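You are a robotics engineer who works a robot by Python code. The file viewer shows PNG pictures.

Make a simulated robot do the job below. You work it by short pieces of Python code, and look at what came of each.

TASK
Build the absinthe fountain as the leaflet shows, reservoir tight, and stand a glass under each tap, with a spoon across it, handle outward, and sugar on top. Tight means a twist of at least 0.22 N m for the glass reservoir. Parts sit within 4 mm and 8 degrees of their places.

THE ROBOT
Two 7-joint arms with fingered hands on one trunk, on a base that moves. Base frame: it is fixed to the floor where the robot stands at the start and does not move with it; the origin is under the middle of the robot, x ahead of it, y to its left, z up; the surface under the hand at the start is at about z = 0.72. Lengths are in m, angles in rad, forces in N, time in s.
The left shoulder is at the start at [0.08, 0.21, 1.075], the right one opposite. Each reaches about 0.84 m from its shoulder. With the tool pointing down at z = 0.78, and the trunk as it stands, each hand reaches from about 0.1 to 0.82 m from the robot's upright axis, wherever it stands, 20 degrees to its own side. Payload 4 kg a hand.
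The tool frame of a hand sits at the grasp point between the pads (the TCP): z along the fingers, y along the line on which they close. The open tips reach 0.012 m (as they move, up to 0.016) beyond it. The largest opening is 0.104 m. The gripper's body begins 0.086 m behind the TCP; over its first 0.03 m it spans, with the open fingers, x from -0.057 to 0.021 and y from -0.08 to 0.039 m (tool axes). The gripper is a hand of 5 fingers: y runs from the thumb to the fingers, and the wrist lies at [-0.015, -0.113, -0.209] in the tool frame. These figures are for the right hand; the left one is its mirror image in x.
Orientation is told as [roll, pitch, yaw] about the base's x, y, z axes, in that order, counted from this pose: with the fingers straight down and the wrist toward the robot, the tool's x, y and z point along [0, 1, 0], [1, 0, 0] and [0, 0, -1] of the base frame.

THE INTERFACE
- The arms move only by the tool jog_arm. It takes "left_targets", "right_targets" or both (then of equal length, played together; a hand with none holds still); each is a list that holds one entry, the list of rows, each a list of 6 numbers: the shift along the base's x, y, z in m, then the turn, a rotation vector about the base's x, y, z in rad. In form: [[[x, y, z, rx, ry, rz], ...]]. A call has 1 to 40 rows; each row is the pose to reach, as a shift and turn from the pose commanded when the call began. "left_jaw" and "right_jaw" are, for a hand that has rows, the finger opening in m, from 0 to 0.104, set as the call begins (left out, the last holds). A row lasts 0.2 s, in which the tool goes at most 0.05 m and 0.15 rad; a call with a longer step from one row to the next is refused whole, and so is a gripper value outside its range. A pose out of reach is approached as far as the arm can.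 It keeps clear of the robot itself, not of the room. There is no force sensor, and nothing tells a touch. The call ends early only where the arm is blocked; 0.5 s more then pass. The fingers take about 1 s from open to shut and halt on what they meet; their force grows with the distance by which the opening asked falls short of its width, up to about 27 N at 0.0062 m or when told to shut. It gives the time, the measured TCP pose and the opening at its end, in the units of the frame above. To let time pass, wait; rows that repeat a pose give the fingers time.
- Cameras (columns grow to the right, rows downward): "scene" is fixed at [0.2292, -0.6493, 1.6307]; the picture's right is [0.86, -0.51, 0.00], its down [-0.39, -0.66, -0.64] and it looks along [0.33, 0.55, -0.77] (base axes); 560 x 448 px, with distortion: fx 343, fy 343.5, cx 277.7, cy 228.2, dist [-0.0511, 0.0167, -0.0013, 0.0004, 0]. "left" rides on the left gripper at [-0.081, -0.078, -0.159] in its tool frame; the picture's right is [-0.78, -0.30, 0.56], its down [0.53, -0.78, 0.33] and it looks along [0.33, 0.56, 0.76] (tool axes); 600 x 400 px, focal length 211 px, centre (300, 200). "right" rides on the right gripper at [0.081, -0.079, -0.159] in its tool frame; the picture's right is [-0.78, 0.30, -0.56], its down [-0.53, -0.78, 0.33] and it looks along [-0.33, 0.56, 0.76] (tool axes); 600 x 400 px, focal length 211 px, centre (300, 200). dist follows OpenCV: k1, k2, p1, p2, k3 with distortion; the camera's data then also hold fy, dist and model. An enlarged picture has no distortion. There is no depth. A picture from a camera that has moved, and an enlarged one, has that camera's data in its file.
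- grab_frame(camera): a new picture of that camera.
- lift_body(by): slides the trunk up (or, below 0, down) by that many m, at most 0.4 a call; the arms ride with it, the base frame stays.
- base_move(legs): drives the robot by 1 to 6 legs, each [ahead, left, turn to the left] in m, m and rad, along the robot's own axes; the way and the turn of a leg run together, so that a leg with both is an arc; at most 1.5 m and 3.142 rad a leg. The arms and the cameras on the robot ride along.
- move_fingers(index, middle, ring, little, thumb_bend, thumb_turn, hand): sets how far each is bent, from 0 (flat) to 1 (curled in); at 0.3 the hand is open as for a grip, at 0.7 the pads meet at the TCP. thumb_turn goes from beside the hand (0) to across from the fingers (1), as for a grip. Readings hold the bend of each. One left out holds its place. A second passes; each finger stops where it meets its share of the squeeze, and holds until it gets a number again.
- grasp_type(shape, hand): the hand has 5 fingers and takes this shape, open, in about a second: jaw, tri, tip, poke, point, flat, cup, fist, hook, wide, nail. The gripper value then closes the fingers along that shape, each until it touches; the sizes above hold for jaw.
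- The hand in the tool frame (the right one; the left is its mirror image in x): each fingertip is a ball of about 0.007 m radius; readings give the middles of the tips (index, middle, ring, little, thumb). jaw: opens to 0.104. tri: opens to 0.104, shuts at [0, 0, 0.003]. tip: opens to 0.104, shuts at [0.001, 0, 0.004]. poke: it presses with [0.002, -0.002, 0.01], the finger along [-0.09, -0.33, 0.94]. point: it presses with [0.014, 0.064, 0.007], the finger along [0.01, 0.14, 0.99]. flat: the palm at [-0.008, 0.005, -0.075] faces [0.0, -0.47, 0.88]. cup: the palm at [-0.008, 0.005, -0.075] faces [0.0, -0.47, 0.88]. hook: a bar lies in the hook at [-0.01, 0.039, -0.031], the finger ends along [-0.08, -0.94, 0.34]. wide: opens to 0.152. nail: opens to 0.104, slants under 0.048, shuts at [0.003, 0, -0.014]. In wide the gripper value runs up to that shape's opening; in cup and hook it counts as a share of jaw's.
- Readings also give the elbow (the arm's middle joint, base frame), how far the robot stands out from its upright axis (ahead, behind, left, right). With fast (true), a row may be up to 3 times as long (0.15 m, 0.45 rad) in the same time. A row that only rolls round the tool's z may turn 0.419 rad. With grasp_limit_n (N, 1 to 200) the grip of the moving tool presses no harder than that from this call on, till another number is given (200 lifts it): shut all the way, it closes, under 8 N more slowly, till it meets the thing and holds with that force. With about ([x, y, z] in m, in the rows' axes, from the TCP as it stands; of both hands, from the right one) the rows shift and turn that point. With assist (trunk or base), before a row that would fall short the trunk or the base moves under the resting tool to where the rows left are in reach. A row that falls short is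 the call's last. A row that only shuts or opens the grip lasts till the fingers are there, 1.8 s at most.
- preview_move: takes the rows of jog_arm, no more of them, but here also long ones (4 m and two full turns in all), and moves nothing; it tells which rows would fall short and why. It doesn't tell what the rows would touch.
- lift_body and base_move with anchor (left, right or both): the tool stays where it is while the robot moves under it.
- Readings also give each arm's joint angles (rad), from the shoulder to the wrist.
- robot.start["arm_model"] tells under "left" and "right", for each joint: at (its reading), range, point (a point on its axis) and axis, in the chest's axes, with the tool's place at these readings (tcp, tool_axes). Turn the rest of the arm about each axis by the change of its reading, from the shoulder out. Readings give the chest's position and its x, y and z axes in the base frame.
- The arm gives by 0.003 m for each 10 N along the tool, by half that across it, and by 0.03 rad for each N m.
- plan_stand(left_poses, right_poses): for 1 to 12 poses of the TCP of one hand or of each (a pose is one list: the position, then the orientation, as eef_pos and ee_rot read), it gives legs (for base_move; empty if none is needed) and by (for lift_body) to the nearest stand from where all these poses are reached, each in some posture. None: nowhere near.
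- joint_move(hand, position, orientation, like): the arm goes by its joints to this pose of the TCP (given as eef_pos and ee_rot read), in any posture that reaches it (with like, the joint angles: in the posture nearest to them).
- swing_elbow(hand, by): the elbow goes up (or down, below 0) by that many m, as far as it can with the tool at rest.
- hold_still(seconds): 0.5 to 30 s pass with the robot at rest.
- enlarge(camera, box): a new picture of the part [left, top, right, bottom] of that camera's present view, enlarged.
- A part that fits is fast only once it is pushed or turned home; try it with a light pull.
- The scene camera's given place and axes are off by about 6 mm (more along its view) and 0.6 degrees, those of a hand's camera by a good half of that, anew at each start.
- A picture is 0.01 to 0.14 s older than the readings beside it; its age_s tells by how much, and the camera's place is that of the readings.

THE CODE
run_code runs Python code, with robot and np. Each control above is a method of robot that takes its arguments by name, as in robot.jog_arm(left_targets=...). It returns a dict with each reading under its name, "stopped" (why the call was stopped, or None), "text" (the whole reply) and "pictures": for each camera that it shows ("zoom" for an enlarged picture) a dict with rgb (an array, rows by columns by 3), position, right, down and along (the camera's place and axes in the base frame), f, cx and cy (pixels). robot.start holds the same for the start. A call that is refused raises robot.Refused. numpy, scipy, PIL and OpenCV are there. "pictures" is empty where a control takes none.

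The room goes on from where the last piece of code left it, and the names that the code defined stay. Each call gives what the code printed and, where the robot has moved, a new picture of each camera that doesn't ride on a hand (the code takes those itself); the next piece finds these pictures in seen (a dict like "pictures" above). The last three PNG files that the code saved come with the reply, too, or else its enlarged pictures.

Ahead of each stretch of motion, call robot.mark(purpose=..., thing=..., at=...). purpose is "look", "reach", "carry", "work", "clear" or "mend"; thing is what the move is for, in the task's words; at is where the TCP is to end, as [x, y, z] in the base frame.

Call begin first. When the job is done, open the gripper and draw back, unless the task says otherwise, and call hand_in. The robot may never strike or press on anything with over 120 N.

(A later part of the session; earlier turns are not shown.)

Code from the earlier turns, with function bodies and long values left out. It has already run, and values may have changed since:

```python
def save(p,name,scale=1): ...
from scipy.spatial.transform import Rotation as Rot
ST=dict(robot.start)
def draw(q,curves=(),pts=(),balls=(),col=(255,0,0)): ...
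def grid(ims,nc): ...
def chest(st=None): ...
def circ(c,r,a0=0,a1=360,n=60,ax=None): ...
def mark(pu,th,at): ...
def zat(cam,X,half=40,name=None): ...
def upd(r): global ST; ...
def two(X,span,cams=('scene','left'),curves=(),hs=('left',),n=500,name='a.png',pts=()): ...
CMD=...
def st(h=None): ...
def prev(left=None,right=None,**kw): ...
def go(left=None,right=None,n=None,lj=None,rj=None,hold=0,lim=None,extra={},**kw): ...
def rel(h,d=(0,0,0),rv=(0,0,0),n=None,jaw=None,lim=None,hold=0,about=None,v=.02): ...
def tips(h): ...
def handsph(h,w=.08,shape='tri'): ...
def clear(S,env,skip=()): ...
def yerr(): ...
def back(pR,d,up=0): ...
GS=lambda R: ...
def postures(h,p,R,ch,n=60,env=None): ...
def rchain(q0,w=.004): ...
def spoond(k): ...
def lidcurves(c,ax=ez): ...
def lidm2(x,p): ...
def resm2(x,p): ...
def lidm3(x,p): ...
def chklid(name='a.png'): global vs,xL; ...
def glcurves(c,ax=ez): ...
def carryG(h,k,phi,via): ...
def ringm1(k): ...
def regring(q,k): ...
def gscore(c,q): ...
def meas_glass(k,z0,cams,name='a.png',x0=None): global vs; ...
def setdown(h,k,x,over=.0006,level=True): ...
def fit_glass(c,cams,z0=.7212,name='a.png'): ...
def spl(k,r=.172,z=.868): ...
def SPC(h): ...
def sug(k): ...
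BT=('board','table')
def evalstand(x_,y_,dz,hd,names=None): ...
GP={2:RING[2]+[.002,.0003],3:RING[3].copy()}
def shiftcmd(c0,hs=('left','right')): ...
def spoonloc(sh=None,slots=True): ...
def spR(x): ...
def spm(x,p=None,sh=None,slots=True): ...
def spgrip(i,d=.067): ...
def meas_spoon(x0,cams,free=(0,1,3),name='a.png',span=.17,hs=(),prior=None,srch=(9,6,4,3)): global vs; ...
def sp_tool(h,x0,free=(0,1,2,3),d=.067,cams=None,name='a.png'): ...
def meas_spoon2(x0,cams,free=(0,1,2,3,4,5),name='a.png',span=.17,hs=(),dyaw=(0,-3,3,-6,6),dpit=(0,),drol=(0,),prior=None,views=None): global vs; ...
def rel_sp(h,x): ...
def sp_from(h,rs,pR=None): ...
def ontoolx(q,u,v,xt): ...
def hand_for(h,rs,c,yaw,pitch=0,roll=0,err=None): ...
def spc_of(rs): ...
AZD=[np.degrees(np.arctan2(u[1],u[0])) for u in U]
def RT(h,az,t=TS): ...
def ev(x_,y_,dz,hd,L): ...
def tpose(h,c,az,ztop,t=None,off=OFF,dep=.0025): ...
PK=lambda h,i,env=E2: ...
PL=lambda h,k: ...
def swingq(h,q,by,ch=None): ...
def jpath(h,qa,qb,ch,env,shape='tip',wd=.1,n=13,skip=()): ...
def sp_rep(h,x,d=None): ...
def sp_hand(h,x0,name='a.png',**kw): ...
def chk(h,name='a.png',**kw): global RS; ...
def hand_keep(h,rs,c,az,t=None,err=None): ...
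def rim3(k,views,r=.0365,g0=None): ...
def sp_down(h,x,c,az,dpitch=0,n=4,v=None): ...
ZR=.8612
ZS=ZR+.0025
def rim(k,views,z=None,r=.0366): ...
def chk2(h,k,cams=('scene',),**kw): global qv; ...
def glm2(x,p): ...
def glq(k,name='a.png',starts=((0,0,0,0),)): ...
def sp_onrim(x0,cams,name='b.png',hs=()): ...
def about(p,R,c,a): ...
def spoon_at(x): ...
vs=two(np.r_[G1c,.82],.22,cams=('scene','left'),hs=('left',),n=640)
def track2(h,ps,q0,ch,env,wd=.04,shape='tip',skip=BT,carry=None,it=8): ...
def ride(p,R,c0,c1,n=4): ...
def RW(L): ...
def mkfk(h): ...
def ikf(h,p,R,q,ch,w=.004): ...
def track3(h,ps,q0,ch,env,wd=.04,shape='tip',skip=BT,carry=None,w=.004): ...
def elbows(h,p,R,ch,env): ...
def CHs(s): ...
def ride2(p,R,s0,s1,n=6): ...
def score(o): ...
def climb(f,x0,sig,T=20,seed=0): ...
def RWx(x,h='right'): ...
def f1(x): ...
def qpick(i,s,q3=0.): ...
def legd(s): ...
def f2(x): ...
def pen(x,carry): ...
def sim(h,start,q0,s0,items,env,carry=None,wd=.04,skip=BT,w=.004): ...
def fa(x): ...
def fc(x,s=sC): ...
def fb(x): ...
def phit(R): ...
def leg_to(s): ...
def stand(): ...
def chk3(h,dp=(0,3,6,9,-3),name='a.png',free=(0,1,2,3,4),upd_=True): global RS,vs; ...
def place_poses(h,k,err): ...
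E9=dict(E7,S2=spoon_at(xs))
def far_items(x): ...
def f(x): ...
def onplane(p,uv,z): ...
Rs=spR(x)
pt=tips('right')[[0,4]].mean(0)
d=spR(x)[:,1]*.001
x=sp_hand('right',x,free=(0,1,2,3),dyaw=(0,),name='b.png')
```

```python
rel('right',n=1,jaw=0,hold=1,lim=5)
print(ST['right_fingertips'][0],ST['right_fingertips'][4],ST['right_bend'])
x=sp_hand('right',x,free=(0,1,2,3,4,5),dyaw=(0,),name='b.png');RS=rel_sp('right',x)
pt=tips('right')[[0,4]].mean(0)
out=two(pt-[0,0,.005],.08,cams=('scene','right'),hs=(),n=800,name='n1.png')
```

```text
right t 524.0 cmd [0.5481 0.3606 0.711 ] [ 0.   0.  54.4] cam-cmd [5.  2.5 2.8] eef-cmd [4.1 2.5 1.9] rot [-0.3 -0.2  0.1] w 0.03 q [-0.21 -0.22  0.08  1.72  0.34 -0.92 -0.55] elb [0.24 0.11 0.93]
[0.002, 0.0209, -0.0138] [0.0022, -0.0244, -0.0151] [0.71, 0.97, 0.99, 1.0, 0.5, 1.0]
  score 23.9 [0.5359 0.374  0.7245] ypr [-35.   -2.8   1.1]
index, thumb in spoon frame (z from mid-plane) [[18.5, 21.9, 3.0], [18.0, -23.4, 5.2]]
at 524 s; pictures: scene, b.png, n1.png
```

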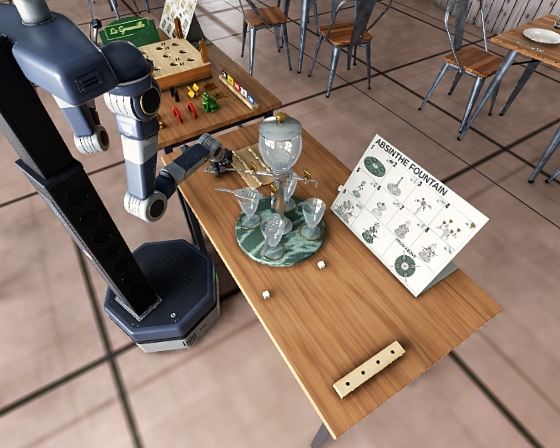

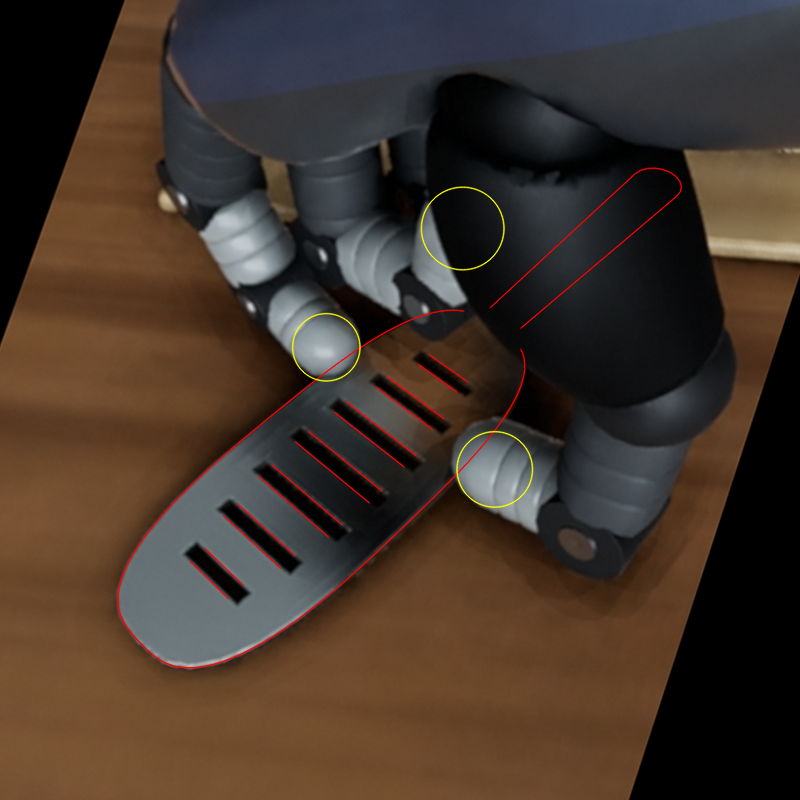

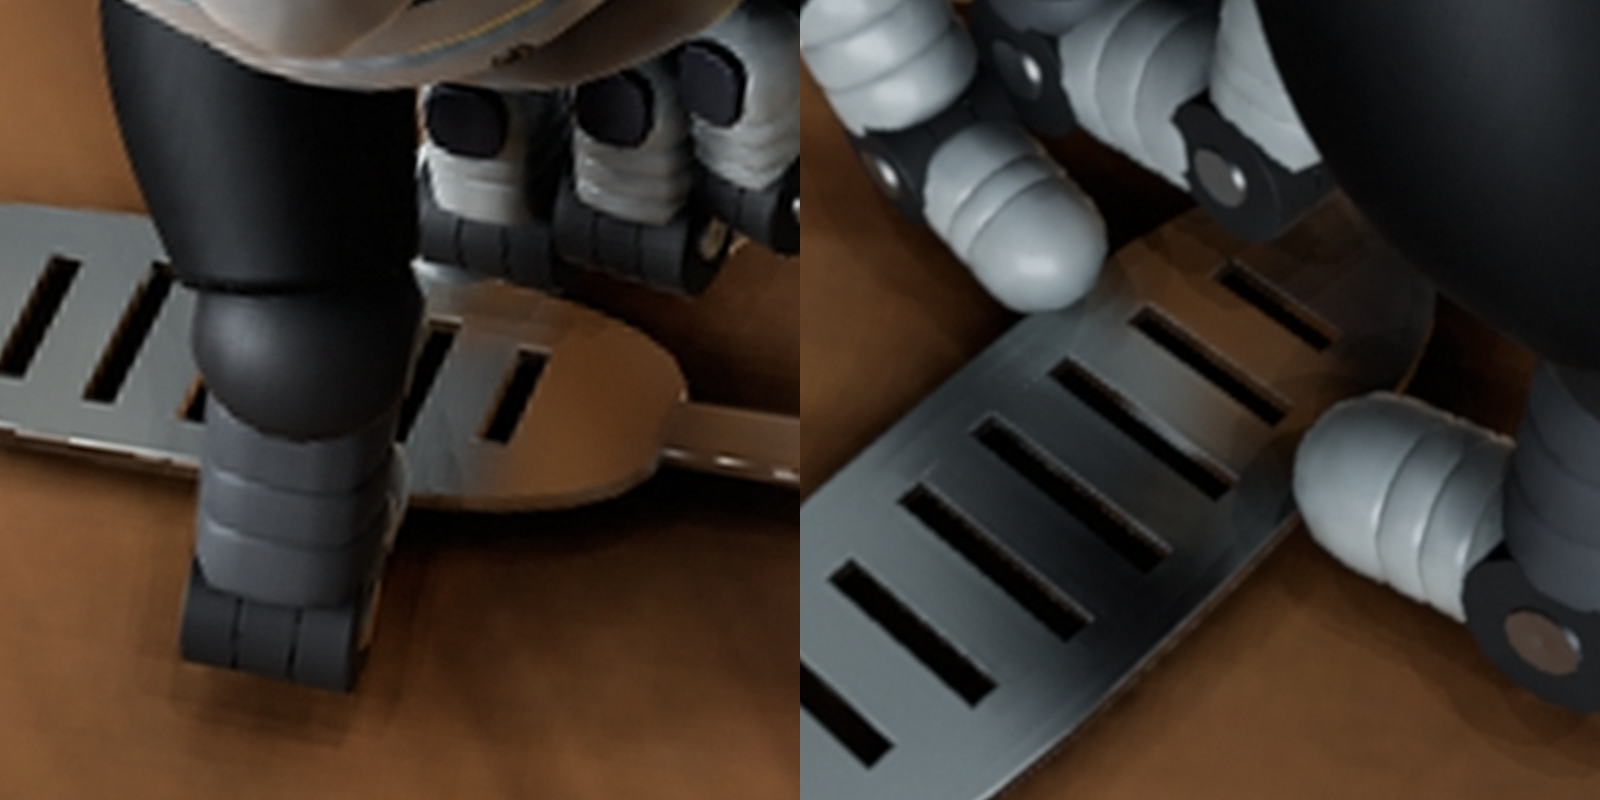

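```python
rel('right',d=(0,0,.016),n=2,hold=1)
print(ST['right_fingertips'][0],ST['right_fingertips'][4],ST['right_bend'])
x=chk3('right',dp=(0,-3,3,-6),name='b.png')
pt=tips('right')[[0,4]].mean(0)
out=two(pt-[0,0,.005],.17,cams=('scene','right'),hs=(),n=800,name='n1.png',curves=spm(x))
```

```text
right t 525.0 cmd [0.5481 0.3606 0.727 ] [ 0.   0.  54.4] cam-cmd [ 5.5  3.  -1.2] eef-cmd [4.3 2.4 0.6] rot [-0.3 -0.1  0.1] w 0.0295 q [-0.21 -0.22  0.08  1.76  0.33 -0.97 -0.54] elb [0.24 0.12 0.92]
[0.002, 0.0209, -0.0138] [0.0021, -0.0237, -0.0141] [0.71, 0.99, 1.0, 1.0, 0.5, 1.0]
  score 24.6 [0.5368 0.3758 0.7332] ypr [-36.2  -8.5   3. ]
  score 24.6 [0.5358 0.3753 0.7351] ypr [-35.7  -7.5  -1. ]
  score 24.4 [0.5358 0.3753 0.7353] ypr [-35.5  -7.6  -1. ]
  score 24.2 [0.5367 0.3757 0.7334] ypr [-36.   -8.3   3. ]
index, thumb in spoon frame (z from mid-plane) [[19.3, 21.1, 3.7], [19.8, -23.4, 6.4]]
  t 525.0 w 0.0295 shift in tool mm [0.6 1.3 3.4] turn [ 1.9 -5.7 -1. ]
at 525 s; pictures: scene, b.png, n1.png
```

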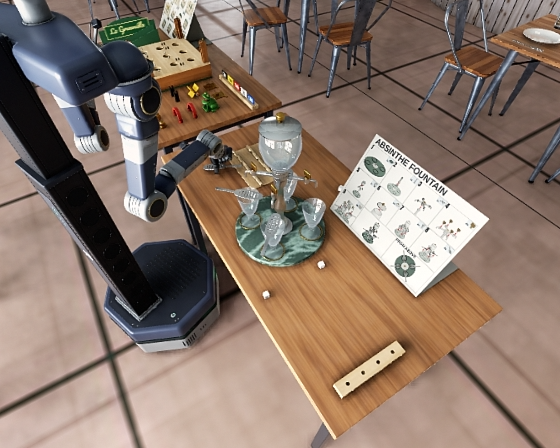

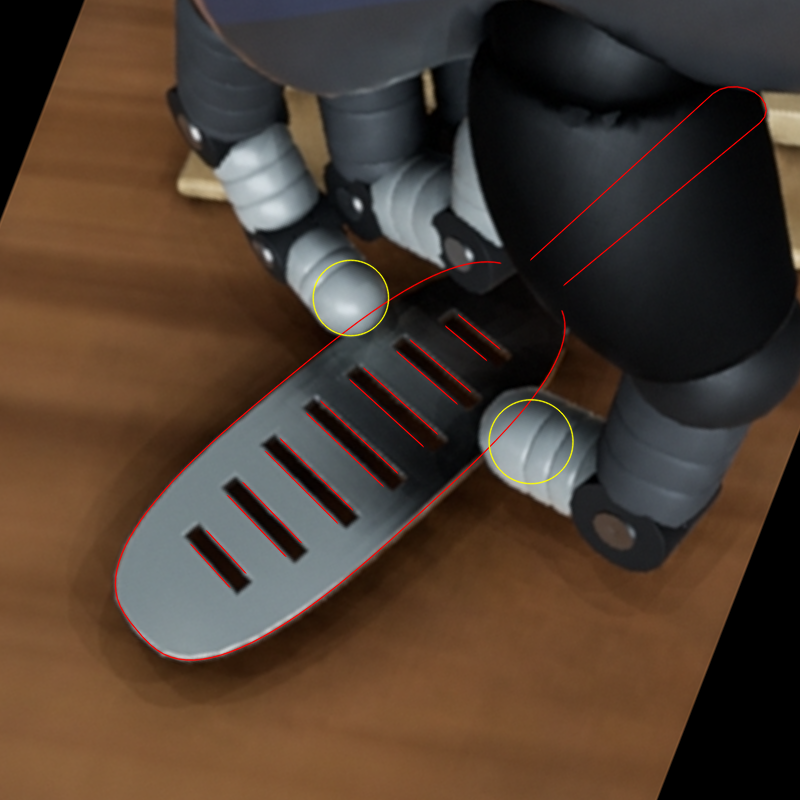

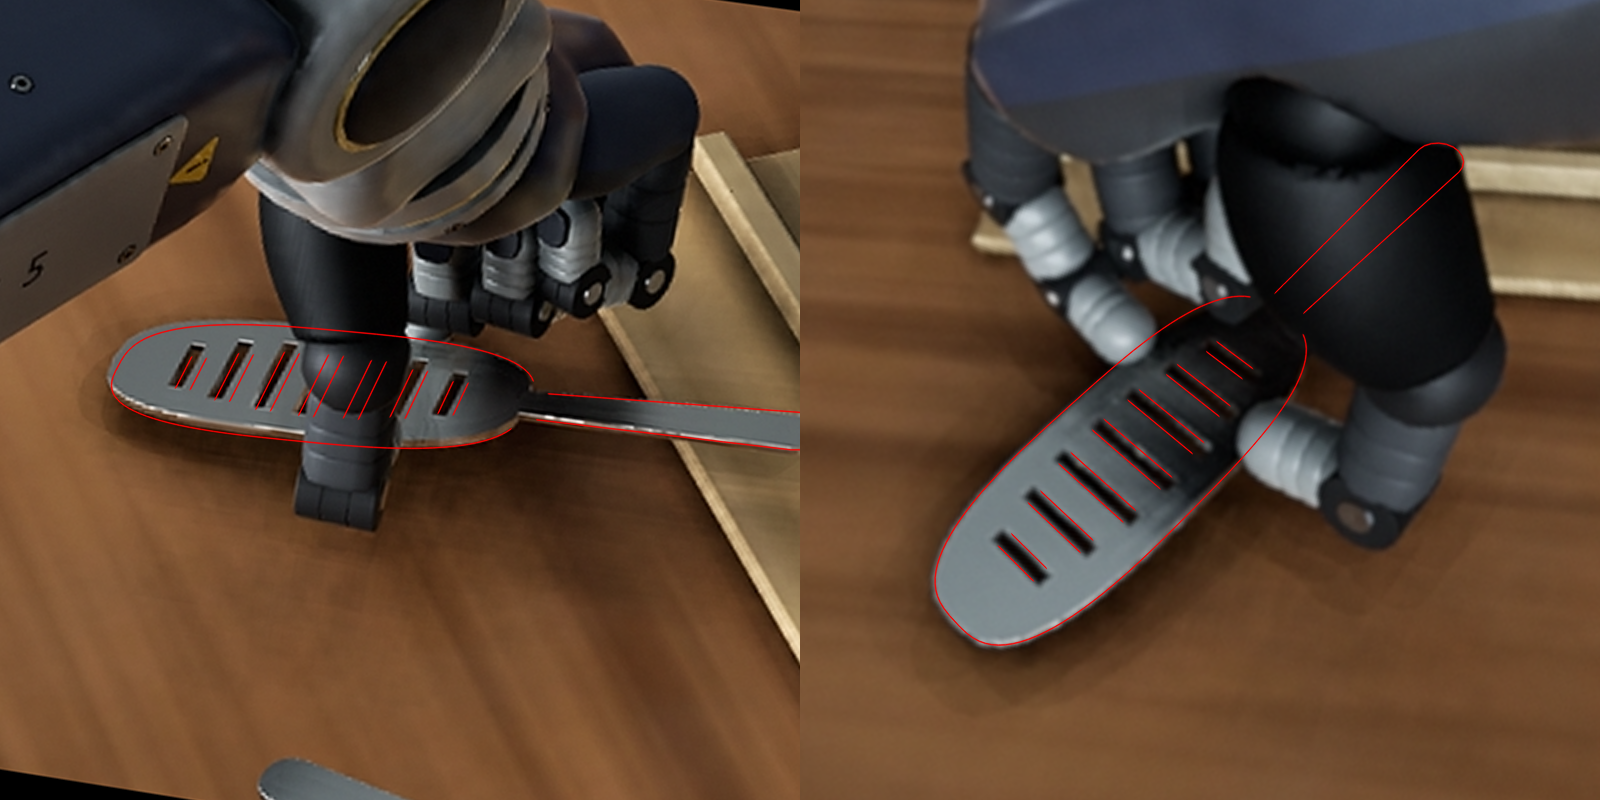

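```python
def both(h='right',x0=None,name='a.png',span=.17,cams=('scene','right')):
    x0=sp_from(h,RS) if x0 is None else x0
    o=two(x0[:3]+spR(x0)[:,0]*.03,span,cams=cams,hs=(),n=800,name=name);qs=[a[1] for a in o]
    x=meas_spoon2(x0,None,views=qs,dyaw=(0,),dpit=(0,),name=name);sp_rep(h,x);return x
x0=both(name='b.png')
zb=zat('right',x0[:3],90)
upd(robot.hold_still(seconds=4));print(ST['right_width'],ST['right_fingertips'][0],ST['right_fingertips'][4])
x=chk3('right',dp=(0,-3,3,-6),name='c.png')
x1=both(x0=x)
```

```text
score 26.8 [0.5357 0.3754 0.7353] ypr [-35.7  -7.3   0.3]
index, thumb in spoon frame (z from mid-plane) [[19.7, 21.8, 2.9], [19.8, -22.8, 3.6]]
0.0291 [0.003, 0.0208, -0.0136] [0.0011, -0.0227, -0.0152]
  score 24.8 [0.537  0.3746 0.7324] ypr [-35.5  -8.6   3. ]
  score 24.4 [0.5374 0.3747 0.7316] ypr [-35.7  -8.9   5. ]
  score 24.3 [0.5369 0.3747 0.7329] ypr [-34.3  -7.7   1. ]
  score 24.1 [0.5369 0.3747 0.7329] ypr [-34.7  -8.2   1. ]
index, thumb in spoon frame (z from mid-plane) [[17.7, 21.6, 4.5], [19.8, -21.8, 8.2]]
  t 529.0 w 0.0291 shift in tool mm [-0.9 -0.8  0.8] turn [ 0.1 -0.1  0.7]
  score 26.6 [0.5361 0.3745 0.7346] ypr [-34.5  -8.2   0.7]
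index, thumb in spoon frame (z from mid-plane) [[18.3, 21.7, 3.2], [19.7, -21.8, 5.2]]
at 529 s; pictures: scene, b.png, c.png, a.png
```

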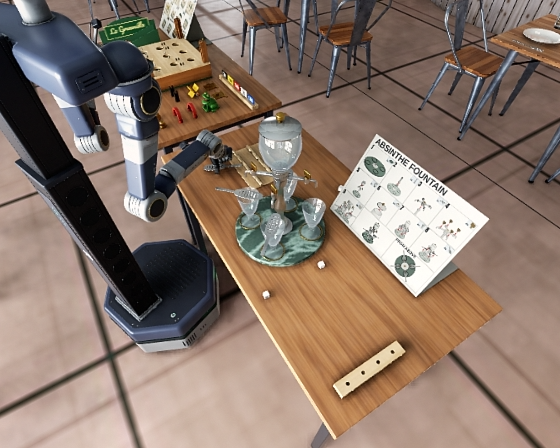

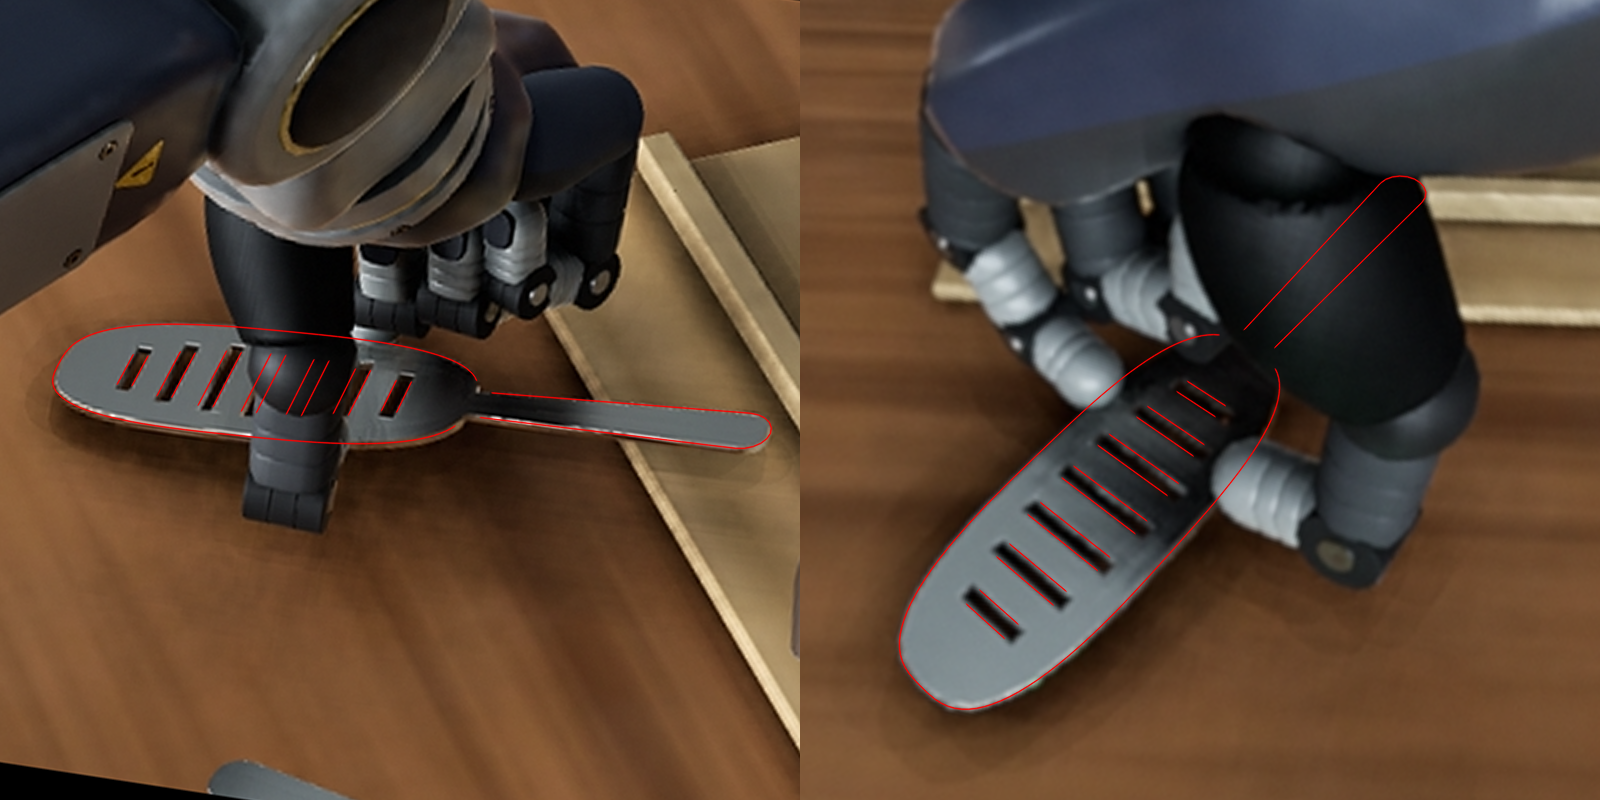

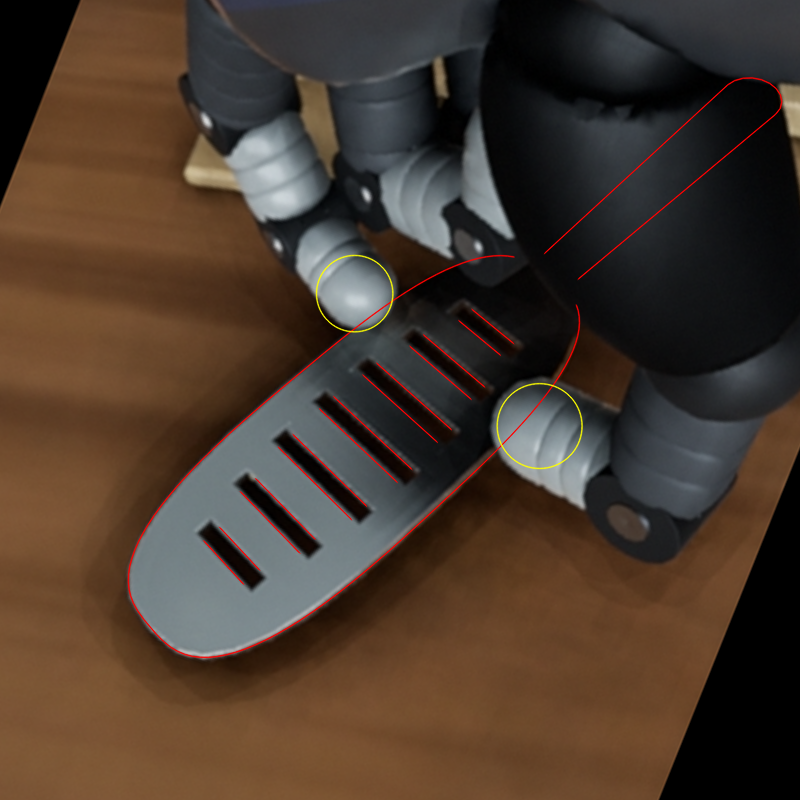

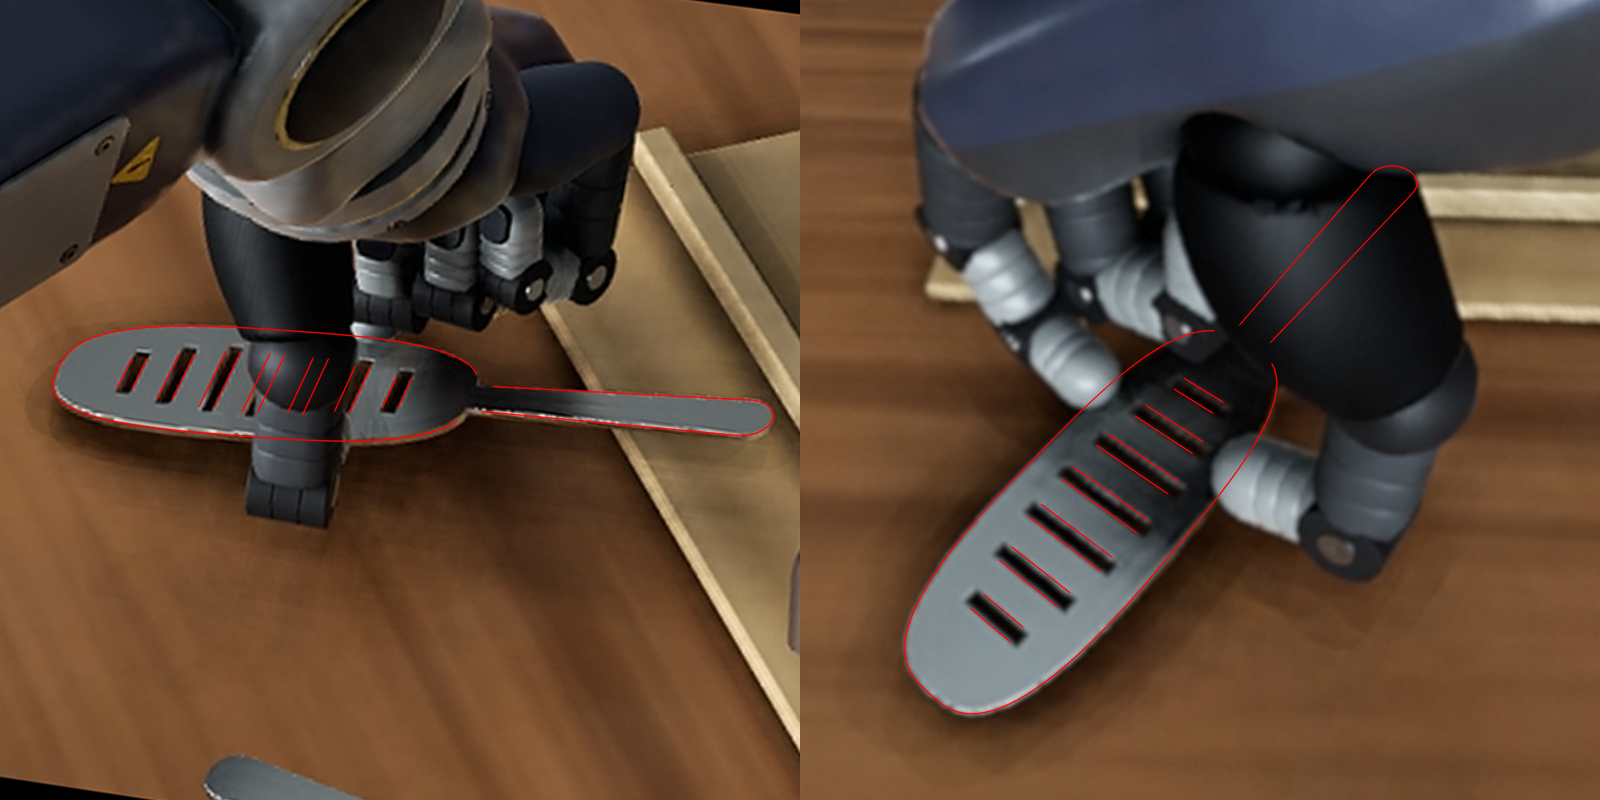

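```python
RS=rel_sp('right',x1);print(RS[0],np.degrees(Rot.from_matrix(RS[1]).as_euler('ZYX')))
SPn=np.array([np.r_[RS[0]+RS[1][:,0]*a,r] for a,r in ((-.033,.013),(-.015,.015),(0,.015),(.02,.015),(.04,.01),(.06,.007),(.085,.007),(.107,.007))])
def place_n(t,err,up=.003):
    T=hand_keep('right',RS,np.r_[GP[3],ZS],AZD[3],t=t,err=err);xs=sp_from('right',RS,(T[0]+err,T[1]))
    low=(xs[:3]+spR(xs)[:,0]*.034)[2]-ZS;T=(T[0]+[0,0,up-min(low,0)],T[1]);return T,np.degrees(xs[4])
u3=np.r_[np.cos(np.radians(AZD[3])),np.sin(np.radians(AZD[3])),0]
for t in (70,73,76,80):
    T,pi_=place_n(t,np.zeros(3));H=handsph('right',.06,'tip');H=np.c_[H[:,:3]@T[1].T+T[0],H[:,3]]
    print(t,T[0].round(4),'pitch %.1f'%pi_,clear(H,{k:E9[k] for k in('taps',)}),clear(H,{k:E9[k] for k in('res',)}))
T3,_=place_n(74,np.zeros(3));H3=(T3[0]+u3*.012+[0,0,.014],T3[1]);P3=(H3[0]+u3*.035+[0,0,.012],T3[1])
q3=np.array(ST['right_joint angles']);s3_=stand();st0=CMD['right']
def far_items(x):
    W=RWx(x[:20]);s=(x[20],x[21],.14,x[22])
    return [('w',W[:1]),('b',s),('w',W[1:]+[P3])]
def f(x):
    q_,o=sim('right',st0,q3,s3_,far_items(x),E9,carry=SPn,skip=BT+('G3',))
    return min(o['arm'][0]-.005,o['hand'][0]*1.3,o['torso']+.025,o['lim']*.3+.0,.05)-o['err']*5-.0004*o['n'][-1]-max(0,.42-o['xmin'])-.0005*np.maximum(0,np.abs(x[4:20:5]-80)-4).sum(),o
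x0=np.r_[.535,.44,.915,127,80,.435,-.156,.915,80,78,.49,-.25,.905,85,78,.60,-.24,.915,105,78,.032,.013,12.9]
print(f(x0))
xN=climb(f,x0,np.r_[np.tile([.012,.012,.008,6,2],4),.012,.015,3],T=45,seed=1)
```

```text
[ 0.0205 -0.0012 -0.0089] [ 179.0612    7.9197 -179.2194]
70 [ 0.6933 -0.1063  0.8585] pitch 12.1 (0.019, 'taps') (0.039, 'res')
73 [ 0.6938 -0.1068  0.8576] pitch 9.1 (0.016, 'taps') (0.032, 'res')
76 [ 0.6944 -0.1073  0.8567] pitch 6.1 (0.012, 'taps') (0.026, 'res')
80 [ 0.695  -0.1079  0.8556] pitch 2.1 (0.006, 'taps') (0.018, 'res')
(np.float64(0.020999999999999998), {'err': 0.0, 'arm': (0.062, 'S1', 0), 'hand': (0.026, 'taps', 30), 'torso': 0.037, 'lim': 0.2, 'q': [0.33, 1.09, 0.24, 0.51, 0.45, -1.46, -0.95], 'elb': [[0.25, 0.0, 0.91], [0.09, -0.18, 0.92], [0.41, -0.2, 1.06]], 'n': [7, 15, 32], 'xmin': 0.425, 'ends': [[0.535, 0.44, 0.915], [0.425, 0.067, 0.917], [0.728, -0.14, 0.883]]})
277 trials 0.0223 [0.535, 0.446, 0.917, 125.956, 82.943, 0.435, -0.19, 0.915, 80.0, 78.0, 0.501, -0.261, 0.905, 93.884, 78.968, 0.585, -0.229, 0.9, 106.985, 79.292, 0.032, -0.013, 14.794] {'err': 0.0, 'arm': (0.063, 'S1', 0), 'hand': (0.027, 'taps', 30), 'torso': 0.035, 'lim': 0.18, 'q': [0.31, 1.04, 0.26, 0.6, 0.43, -1.48, -0.91], 'elb': [[0.26, -0.0, 0.91], [0.09, -0.21, 0.92], [0.41, -0.2, 1.05]], 'n': [7, 15, 32], 'xmin': 0.424, 'ends': [[0.535, 0.446, 0.917], [0.424, 0.061, 0.919], [0.728, -0.14, 0.883]]}
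at 529 s; pictures: none, as the robot has not moved
```

```python
mark('carry','spoon onto the far-right glass',T3[0])
WN=RWx(xN[:20])
go(right=[(CMD['right'][0]+[0,0,.03],CMD['right'][1],.6),WN[0]+(.85,)])
print(ST['right_width'],ST['right_fingertips'][0],ST['right_fingertips'][4])
x=chk3('right',dp=(0,-3,3))
sN=(xN[20],xN[21],.14,xN[22])
q_,o=sim('right',CMD['right'],ST['right_joint angles'],stand(),[('b',sN),('w',WN[1:]+[P3])],E9,carry=SPn,skip=BT+('G3',));print(o)
```

```text
right t 531.7 cmd [0.535  0.4464 0.9168] [ 7.1  0.  36. ] cam-cmd [7.4 2.5 2.3] eef-cmd [4.9 3.1 2.1] rot [-0.4 -0.3 -0. ] w 0.029 q [-0.35  0.19 -0.14  2.09 -0.04 -1.63  0.28] elb [0.34 0.18 0.92]
0.029 [0.003, 0.0208, -0.0136] [0.0011, -0.0227, -0.0152]
  score 26.3 [0.531  0.4643 0.9282] ypr [-53.3  -1.1   0.9]
  score 26.3 [0.531  0.4643 0.9283] ypr [-53.3  -1.1   0.9]
  score 26.3 [0.531  0.4643 0.9282] ypr [-53.3  -1.1   0.9]
  score 26.0 [0.5313 0.4643 0.9275] ypr [-53.6  -1.4   2.9]
index, thumb in spoon frame (z from mid-plane) [[18.0, 20.9, 5.3], [19.6, -22.6, 7.3]]
  t 531.7 w 0.029 shift in tool mm [-0.5  0.9  2. ] turn [-0.   0.3 -0.2]
{'err': 0.0, 'arm': (0.086, 'S1', 0), 'hand': (0.027, 'taps', 23), 'torso': 0.036, 'lim': 0.18, 'q': [0.3, 1.04, 0.28, 0.6, 0.42, -1.48, -0.91], 'elb': [[0.18, -0.19, 0.92], [0.17, -0.19, 0.91], [0.41, -0.2, 1.05]], 'n': [8, 25], 'xmin': 0.425, 'ends': [[0.425, 0.062, 0.92], [0.728, -0.14, 0.883]]}
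at 532 s; pictures: scene, a.png
```

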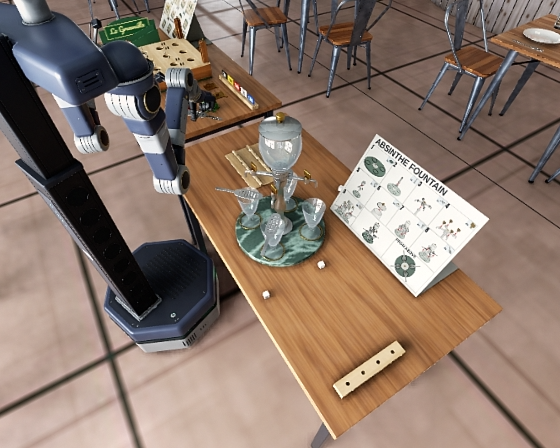

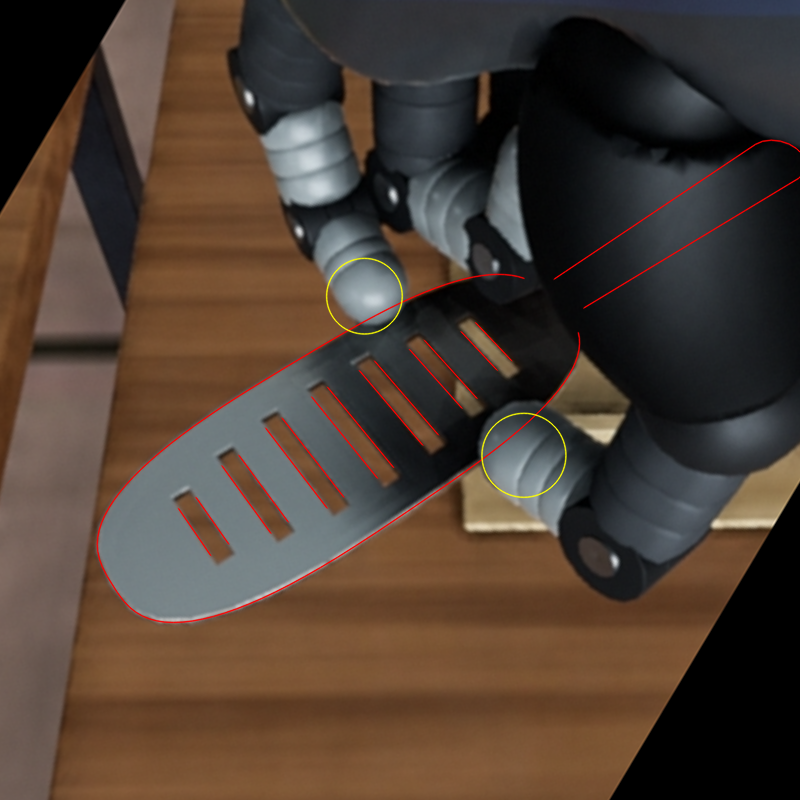

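```python
c0=chest();L=leg_to(sN);print(L);upd(robot.base_move(legs=[L]));shiftcmd(c0);print(stand());st('right')
print(ST['right_width'],ST['right_fingertips'][0],ST['right_fingertips'][4])
x=chk3('right',dp=(0,-3,3))
q_,o=sim('right',CMD['right'],ST['right_joint angles'],stand(),[('w',WN[1:]+[P3])],E9,carry=SPn,skip=BT+('G3',));print(o)
```

```text
[-0.2228483689786521, -0.27936677516623765, -0.12758606982979454]
(np.float64(0.0365), np.float64(-0.0084), np.float64(0.1382), np.float64(14.94))
right t 534.2 cmd [0.429  0.0668 0.9177] [ 7.1  0.  28.8] cam-cmd [ 6.2 -0.1 -0.5] eef-cmd [5.  1.1 0.5] rot [-0.3 -0.3  0.1] w 0.029 q [-0.35  0.19 -0.14  2.09 -0.03 -1.62  0.28] elb [ 0.2  -0.18  0.92]
0.029 [0.003, 0.0208, -0.0136] [0.0011, -0.0227, -0.0152]
  score 25.0 [0.4259 0.0833 0.9262] ypr [-60.4  -1.1   1. ]
  score 25.0 [0.4259 0.0833 0.9262] ypr [-60.3  -1.    1. ]
  score 25.0 [0.4259 0.0833 0.9262] ypr [-60.3  -0.9   1. ]
  score 24.6 [0.4256 0.0833 0.9268] ypr [-60.2  -0.9  -1. ]
index, thumb in spoon frame (z from mid-plane) [[18.0, 20.8, 5.4], [19.5, -22.7, 7.4]]
  t 534.2 w 0.029 shift in tool mm [-0.   0.1  0.1] turn [ 0.  -0.1  0.1]
{'err': 0.0, 'arm': (0.092, 'S2', 13), 'hand': (0.027, 'taps', 15), 'torso': 0.035, 'lim': 0.16, 'q': [0.31, 1.02, 0.29, 0.64, 0.41, -1.5, -0.91], 'elb': [[0.09, -0.21, 0.92], [0.25, -0.18, 0.92], [0.41, -0.2, 1.04]], 'n': [17], 'xmin': 0.429, 'ends': [[0.728, -0.14, 0.883]]}
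at 534 s; pictures: scene, a.png
```

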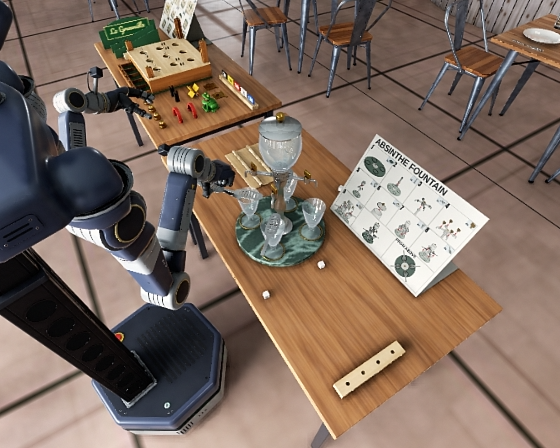

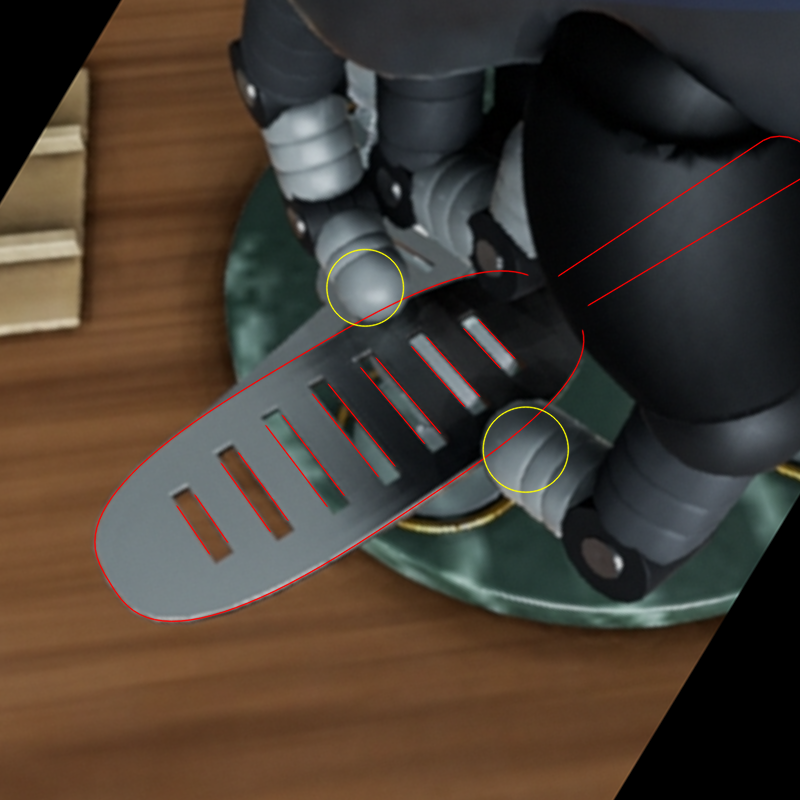

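```python
ERR=np.array([.005,.001,0])
T3,pi_=place_n(74,ERR);H3=(T3[0]+u3*.012+[0,0,.014],T3[1]);P3=(H3[0]+u3*.03+[0,0,.012],T3[1]);print(T3[0],pi_)
Wq=[(w[0]-ERR,w[1]) for w in WN[1:]]+[P3,(H3[0]+u3*.008,H3[1],.5)]
q_,o=sim('right',CMD['right'],ST['right_joint angles'],stand(),[('w',[(w[0]+ERR,w[1]) for w in Wq])],E9,carry=SPn,skip=BT+('G3',));print(o)
prev(right=Wq)
go(right=Wq,hold=1)
x=chk3('right',dp=(0,-3,3),name='b.png')
qv=vs[0];g=np.r_[rim(3,[qv]),ZR];A=spR(np.r_[0,0,0,np.radians(AZD[3]),0,0]).T
print('rim-GP',((g[:2]-GP[3])*1e3).round(1),'spoon-rim',(A@(x[:3]-g)*1e3).round(1))
qs=two(np.r_[GP[3],.89]+u3*.03,.2,cams=('scene',),hs=(),n=800,name='a.png')[0][1]
save(grid([draw(qv,spm(x)+[circ(g,.0366)],[]),draw(qs,spm(x)+[circ(g,.0366)],[])],2),'a.png')
```

```text
[ 0.6884 -0.1087  0.8596] 8.284473080580316
{'err': 0.0, 'arm': (0.078, 'taps', 17), 'hand': (0.028, 'taps', 15), 'torso': 0.035, 'lim': 0.16, 'q': [0.26, 0.92, 0.29, 0.79, 0.43, -1.53, -0.87], 'elb': [[0.09, -0.21, 0.92], [0.27, -0.18, 0.93], [0.39, -0.19, 1.02]], 'n': [18], 'xmin': 0.429, 'ends': [[0.708, -0.122, 0.874]]}
19 rows: every row is in reach
right t 539.0 cmd [ 0.7029 -0.1226  0.8736] [16.   1.  45.5] cam-cmd [5.2 0.5 0.8] eef-cmd [5.  0.4 1.3] rot [ 0.1 -0.5 -0.2] w 0.0279 q [ 0.26  0.91  0.3   0.82  0.44 -1.54 -0.87] elb [ 0.39 -0.19  1.01]
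  score 22.1 [ 0.6949 -0.1101  0.8861] ypr [-44.2   8.3   2.4]
  score 22.0 [ 0.6949 -0.1101  0.8861] ypr [-44.3   8.4   2.4]
  score 22.0 [ 0.6949 -0.1101  0.8861] ypr [-44.2   8.4   2.4]
  score 21.2 [ 0.6947 -0.1102  0.8866] ypr [-44.1   8.3   0.4]
index, thumb in spoon frame (z from mid-plane) [[18.8, 21.0, 5.1], [18.8, -21.9, 7.4]]
  t 539.0 w 0.0279 shift in tool mm [ 0.3 -0.8  0.3] turn [ 2.   0.3 -0.3]
rim-GP [-0.3  0.1] spoon-rim [20.3 -0.9 24.9]
at 539 s; pictures: scene, b.png, a.png
```

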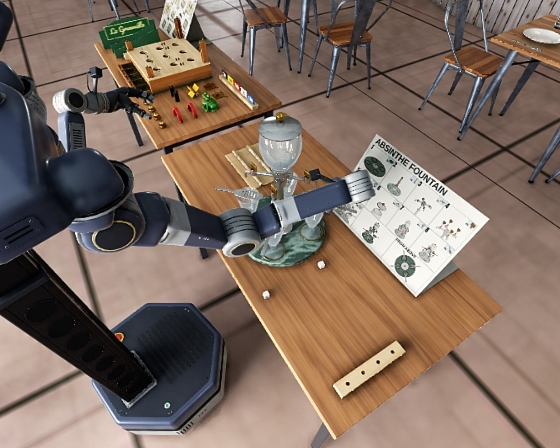

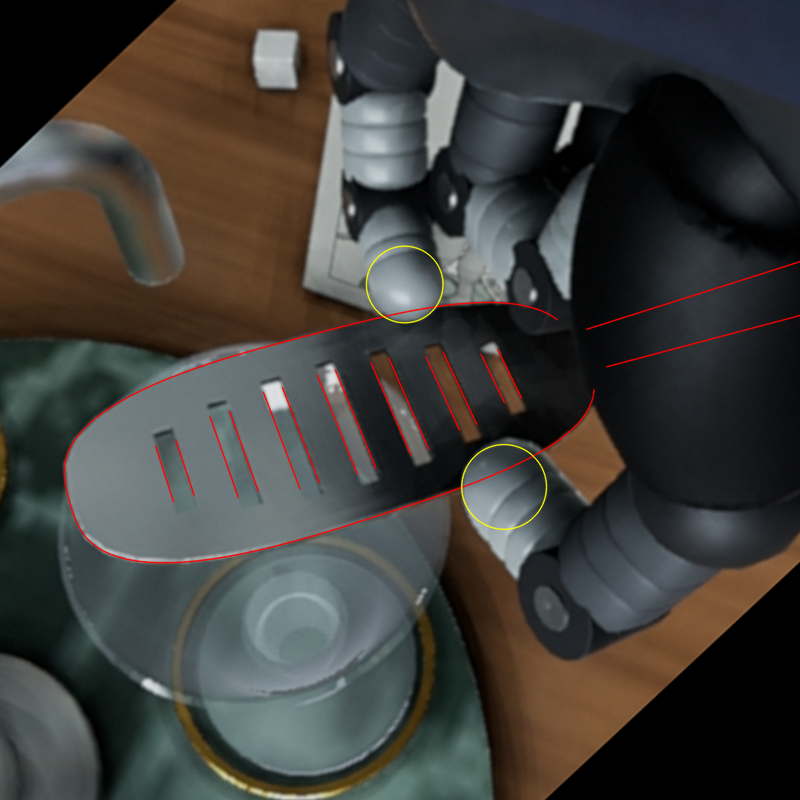

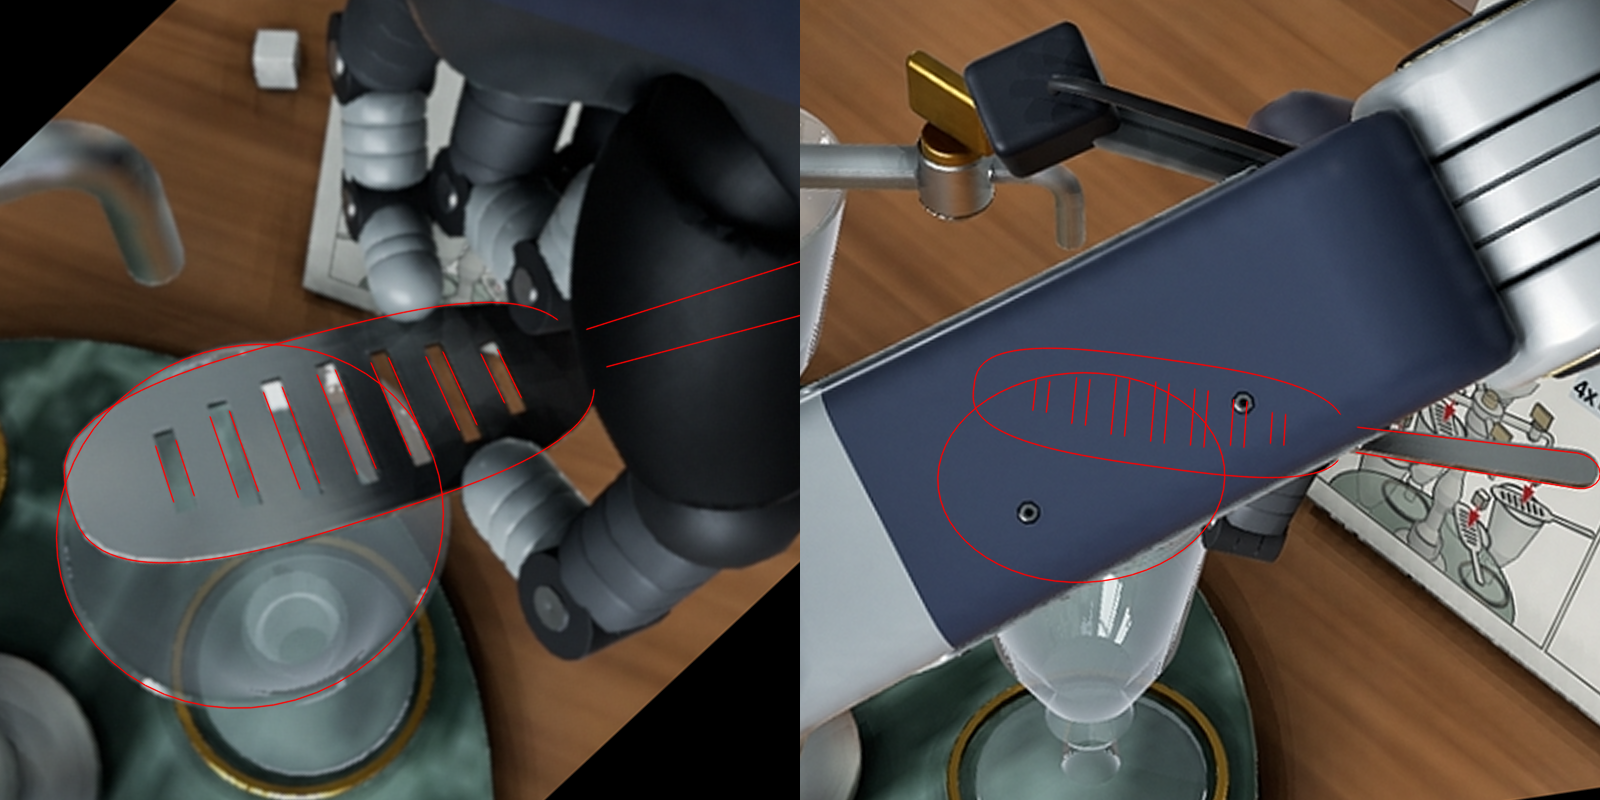

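```python
sp_down('right',x,np.r_[g[:2]+u3[:2]*.0003,ZS+.005],AZD[3],dpitch=-2)
print(ST['right_width'],ST['right_fingertips'][0],ST['right_fingertips'][4])
x=chk3('right',dp=(0,-3,3),name='b.png')
qv=vs[0];g=np.r_[rim(3,[qv]),ZR]
print('rim-GP',((g[:2]-GP[3])*1e3).round(1),'spoon-rim',(A@(x[:3]-g)*1e3).round(1),'balls over rim',((tips('right')[[0,4],2]-ZR)*1e3).round(1))
o=two(np.r_[GP[3],.89]+u3*.03,.2,cams=('scene','right'),hs=(),n=800,name='a.png');qs=o[0][1]
save(grid([draw(o[1][1],spm(x)+[circ(g,.0366)],[]),draw(qs,spm(x)+[circ(g,.0366)],[])],2),'a.png')
```

```text
right t 540.1 cmd [ 0.6891 -0.1086  0.8568] [14.   3.4 46.1] cam-cmd [ 5.  -0.7  0.8] eef-cmd [ 3.8 -1.   0.9] rot [ 0.2 -0.6  0.1] w 0.0282 q [ 0.21  0.84  0.27  0.9   0.41 -1.53 -0.85] elb [ 0.37 -0.18  1.  ]
0.0282 [0.0025, 0.02, -0.0138] [0.0004, -0.0236, -0.0149]
  score 23.8 [ 0.6811 -0.097   0.8689] ypr [-42.9   6.2  -1.9]
  score 23.8 [ 0.6811 -0.097   0.8688] ypr [-42.9   6.2  -1.9]
  score 23.8 [ 0.6811 -0.097   0.8689] ypr [-42.9   6.2  -1.9]
  score 23.5 [ 0.6813 -0.0969  0.8683] ypr [-43.1   6.    0.1]
index, thumb in spoon frame (z from mid-plane) [[18.7, 20.5, 5.7], [20.0, -23.2, 7.1]]
  t 540.1 w 0.0282 shift in tool mm [-0.3  0.1 -0.2] turn [-2.1 -0.1  0.6]
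rim-GP [ 0.2 -0.9] spoon-rim [ 0.3 -0.6  7.7] balls over rim [ 9.4 12.2]
at 540 s; pictures: scene, b.png, a.png
```

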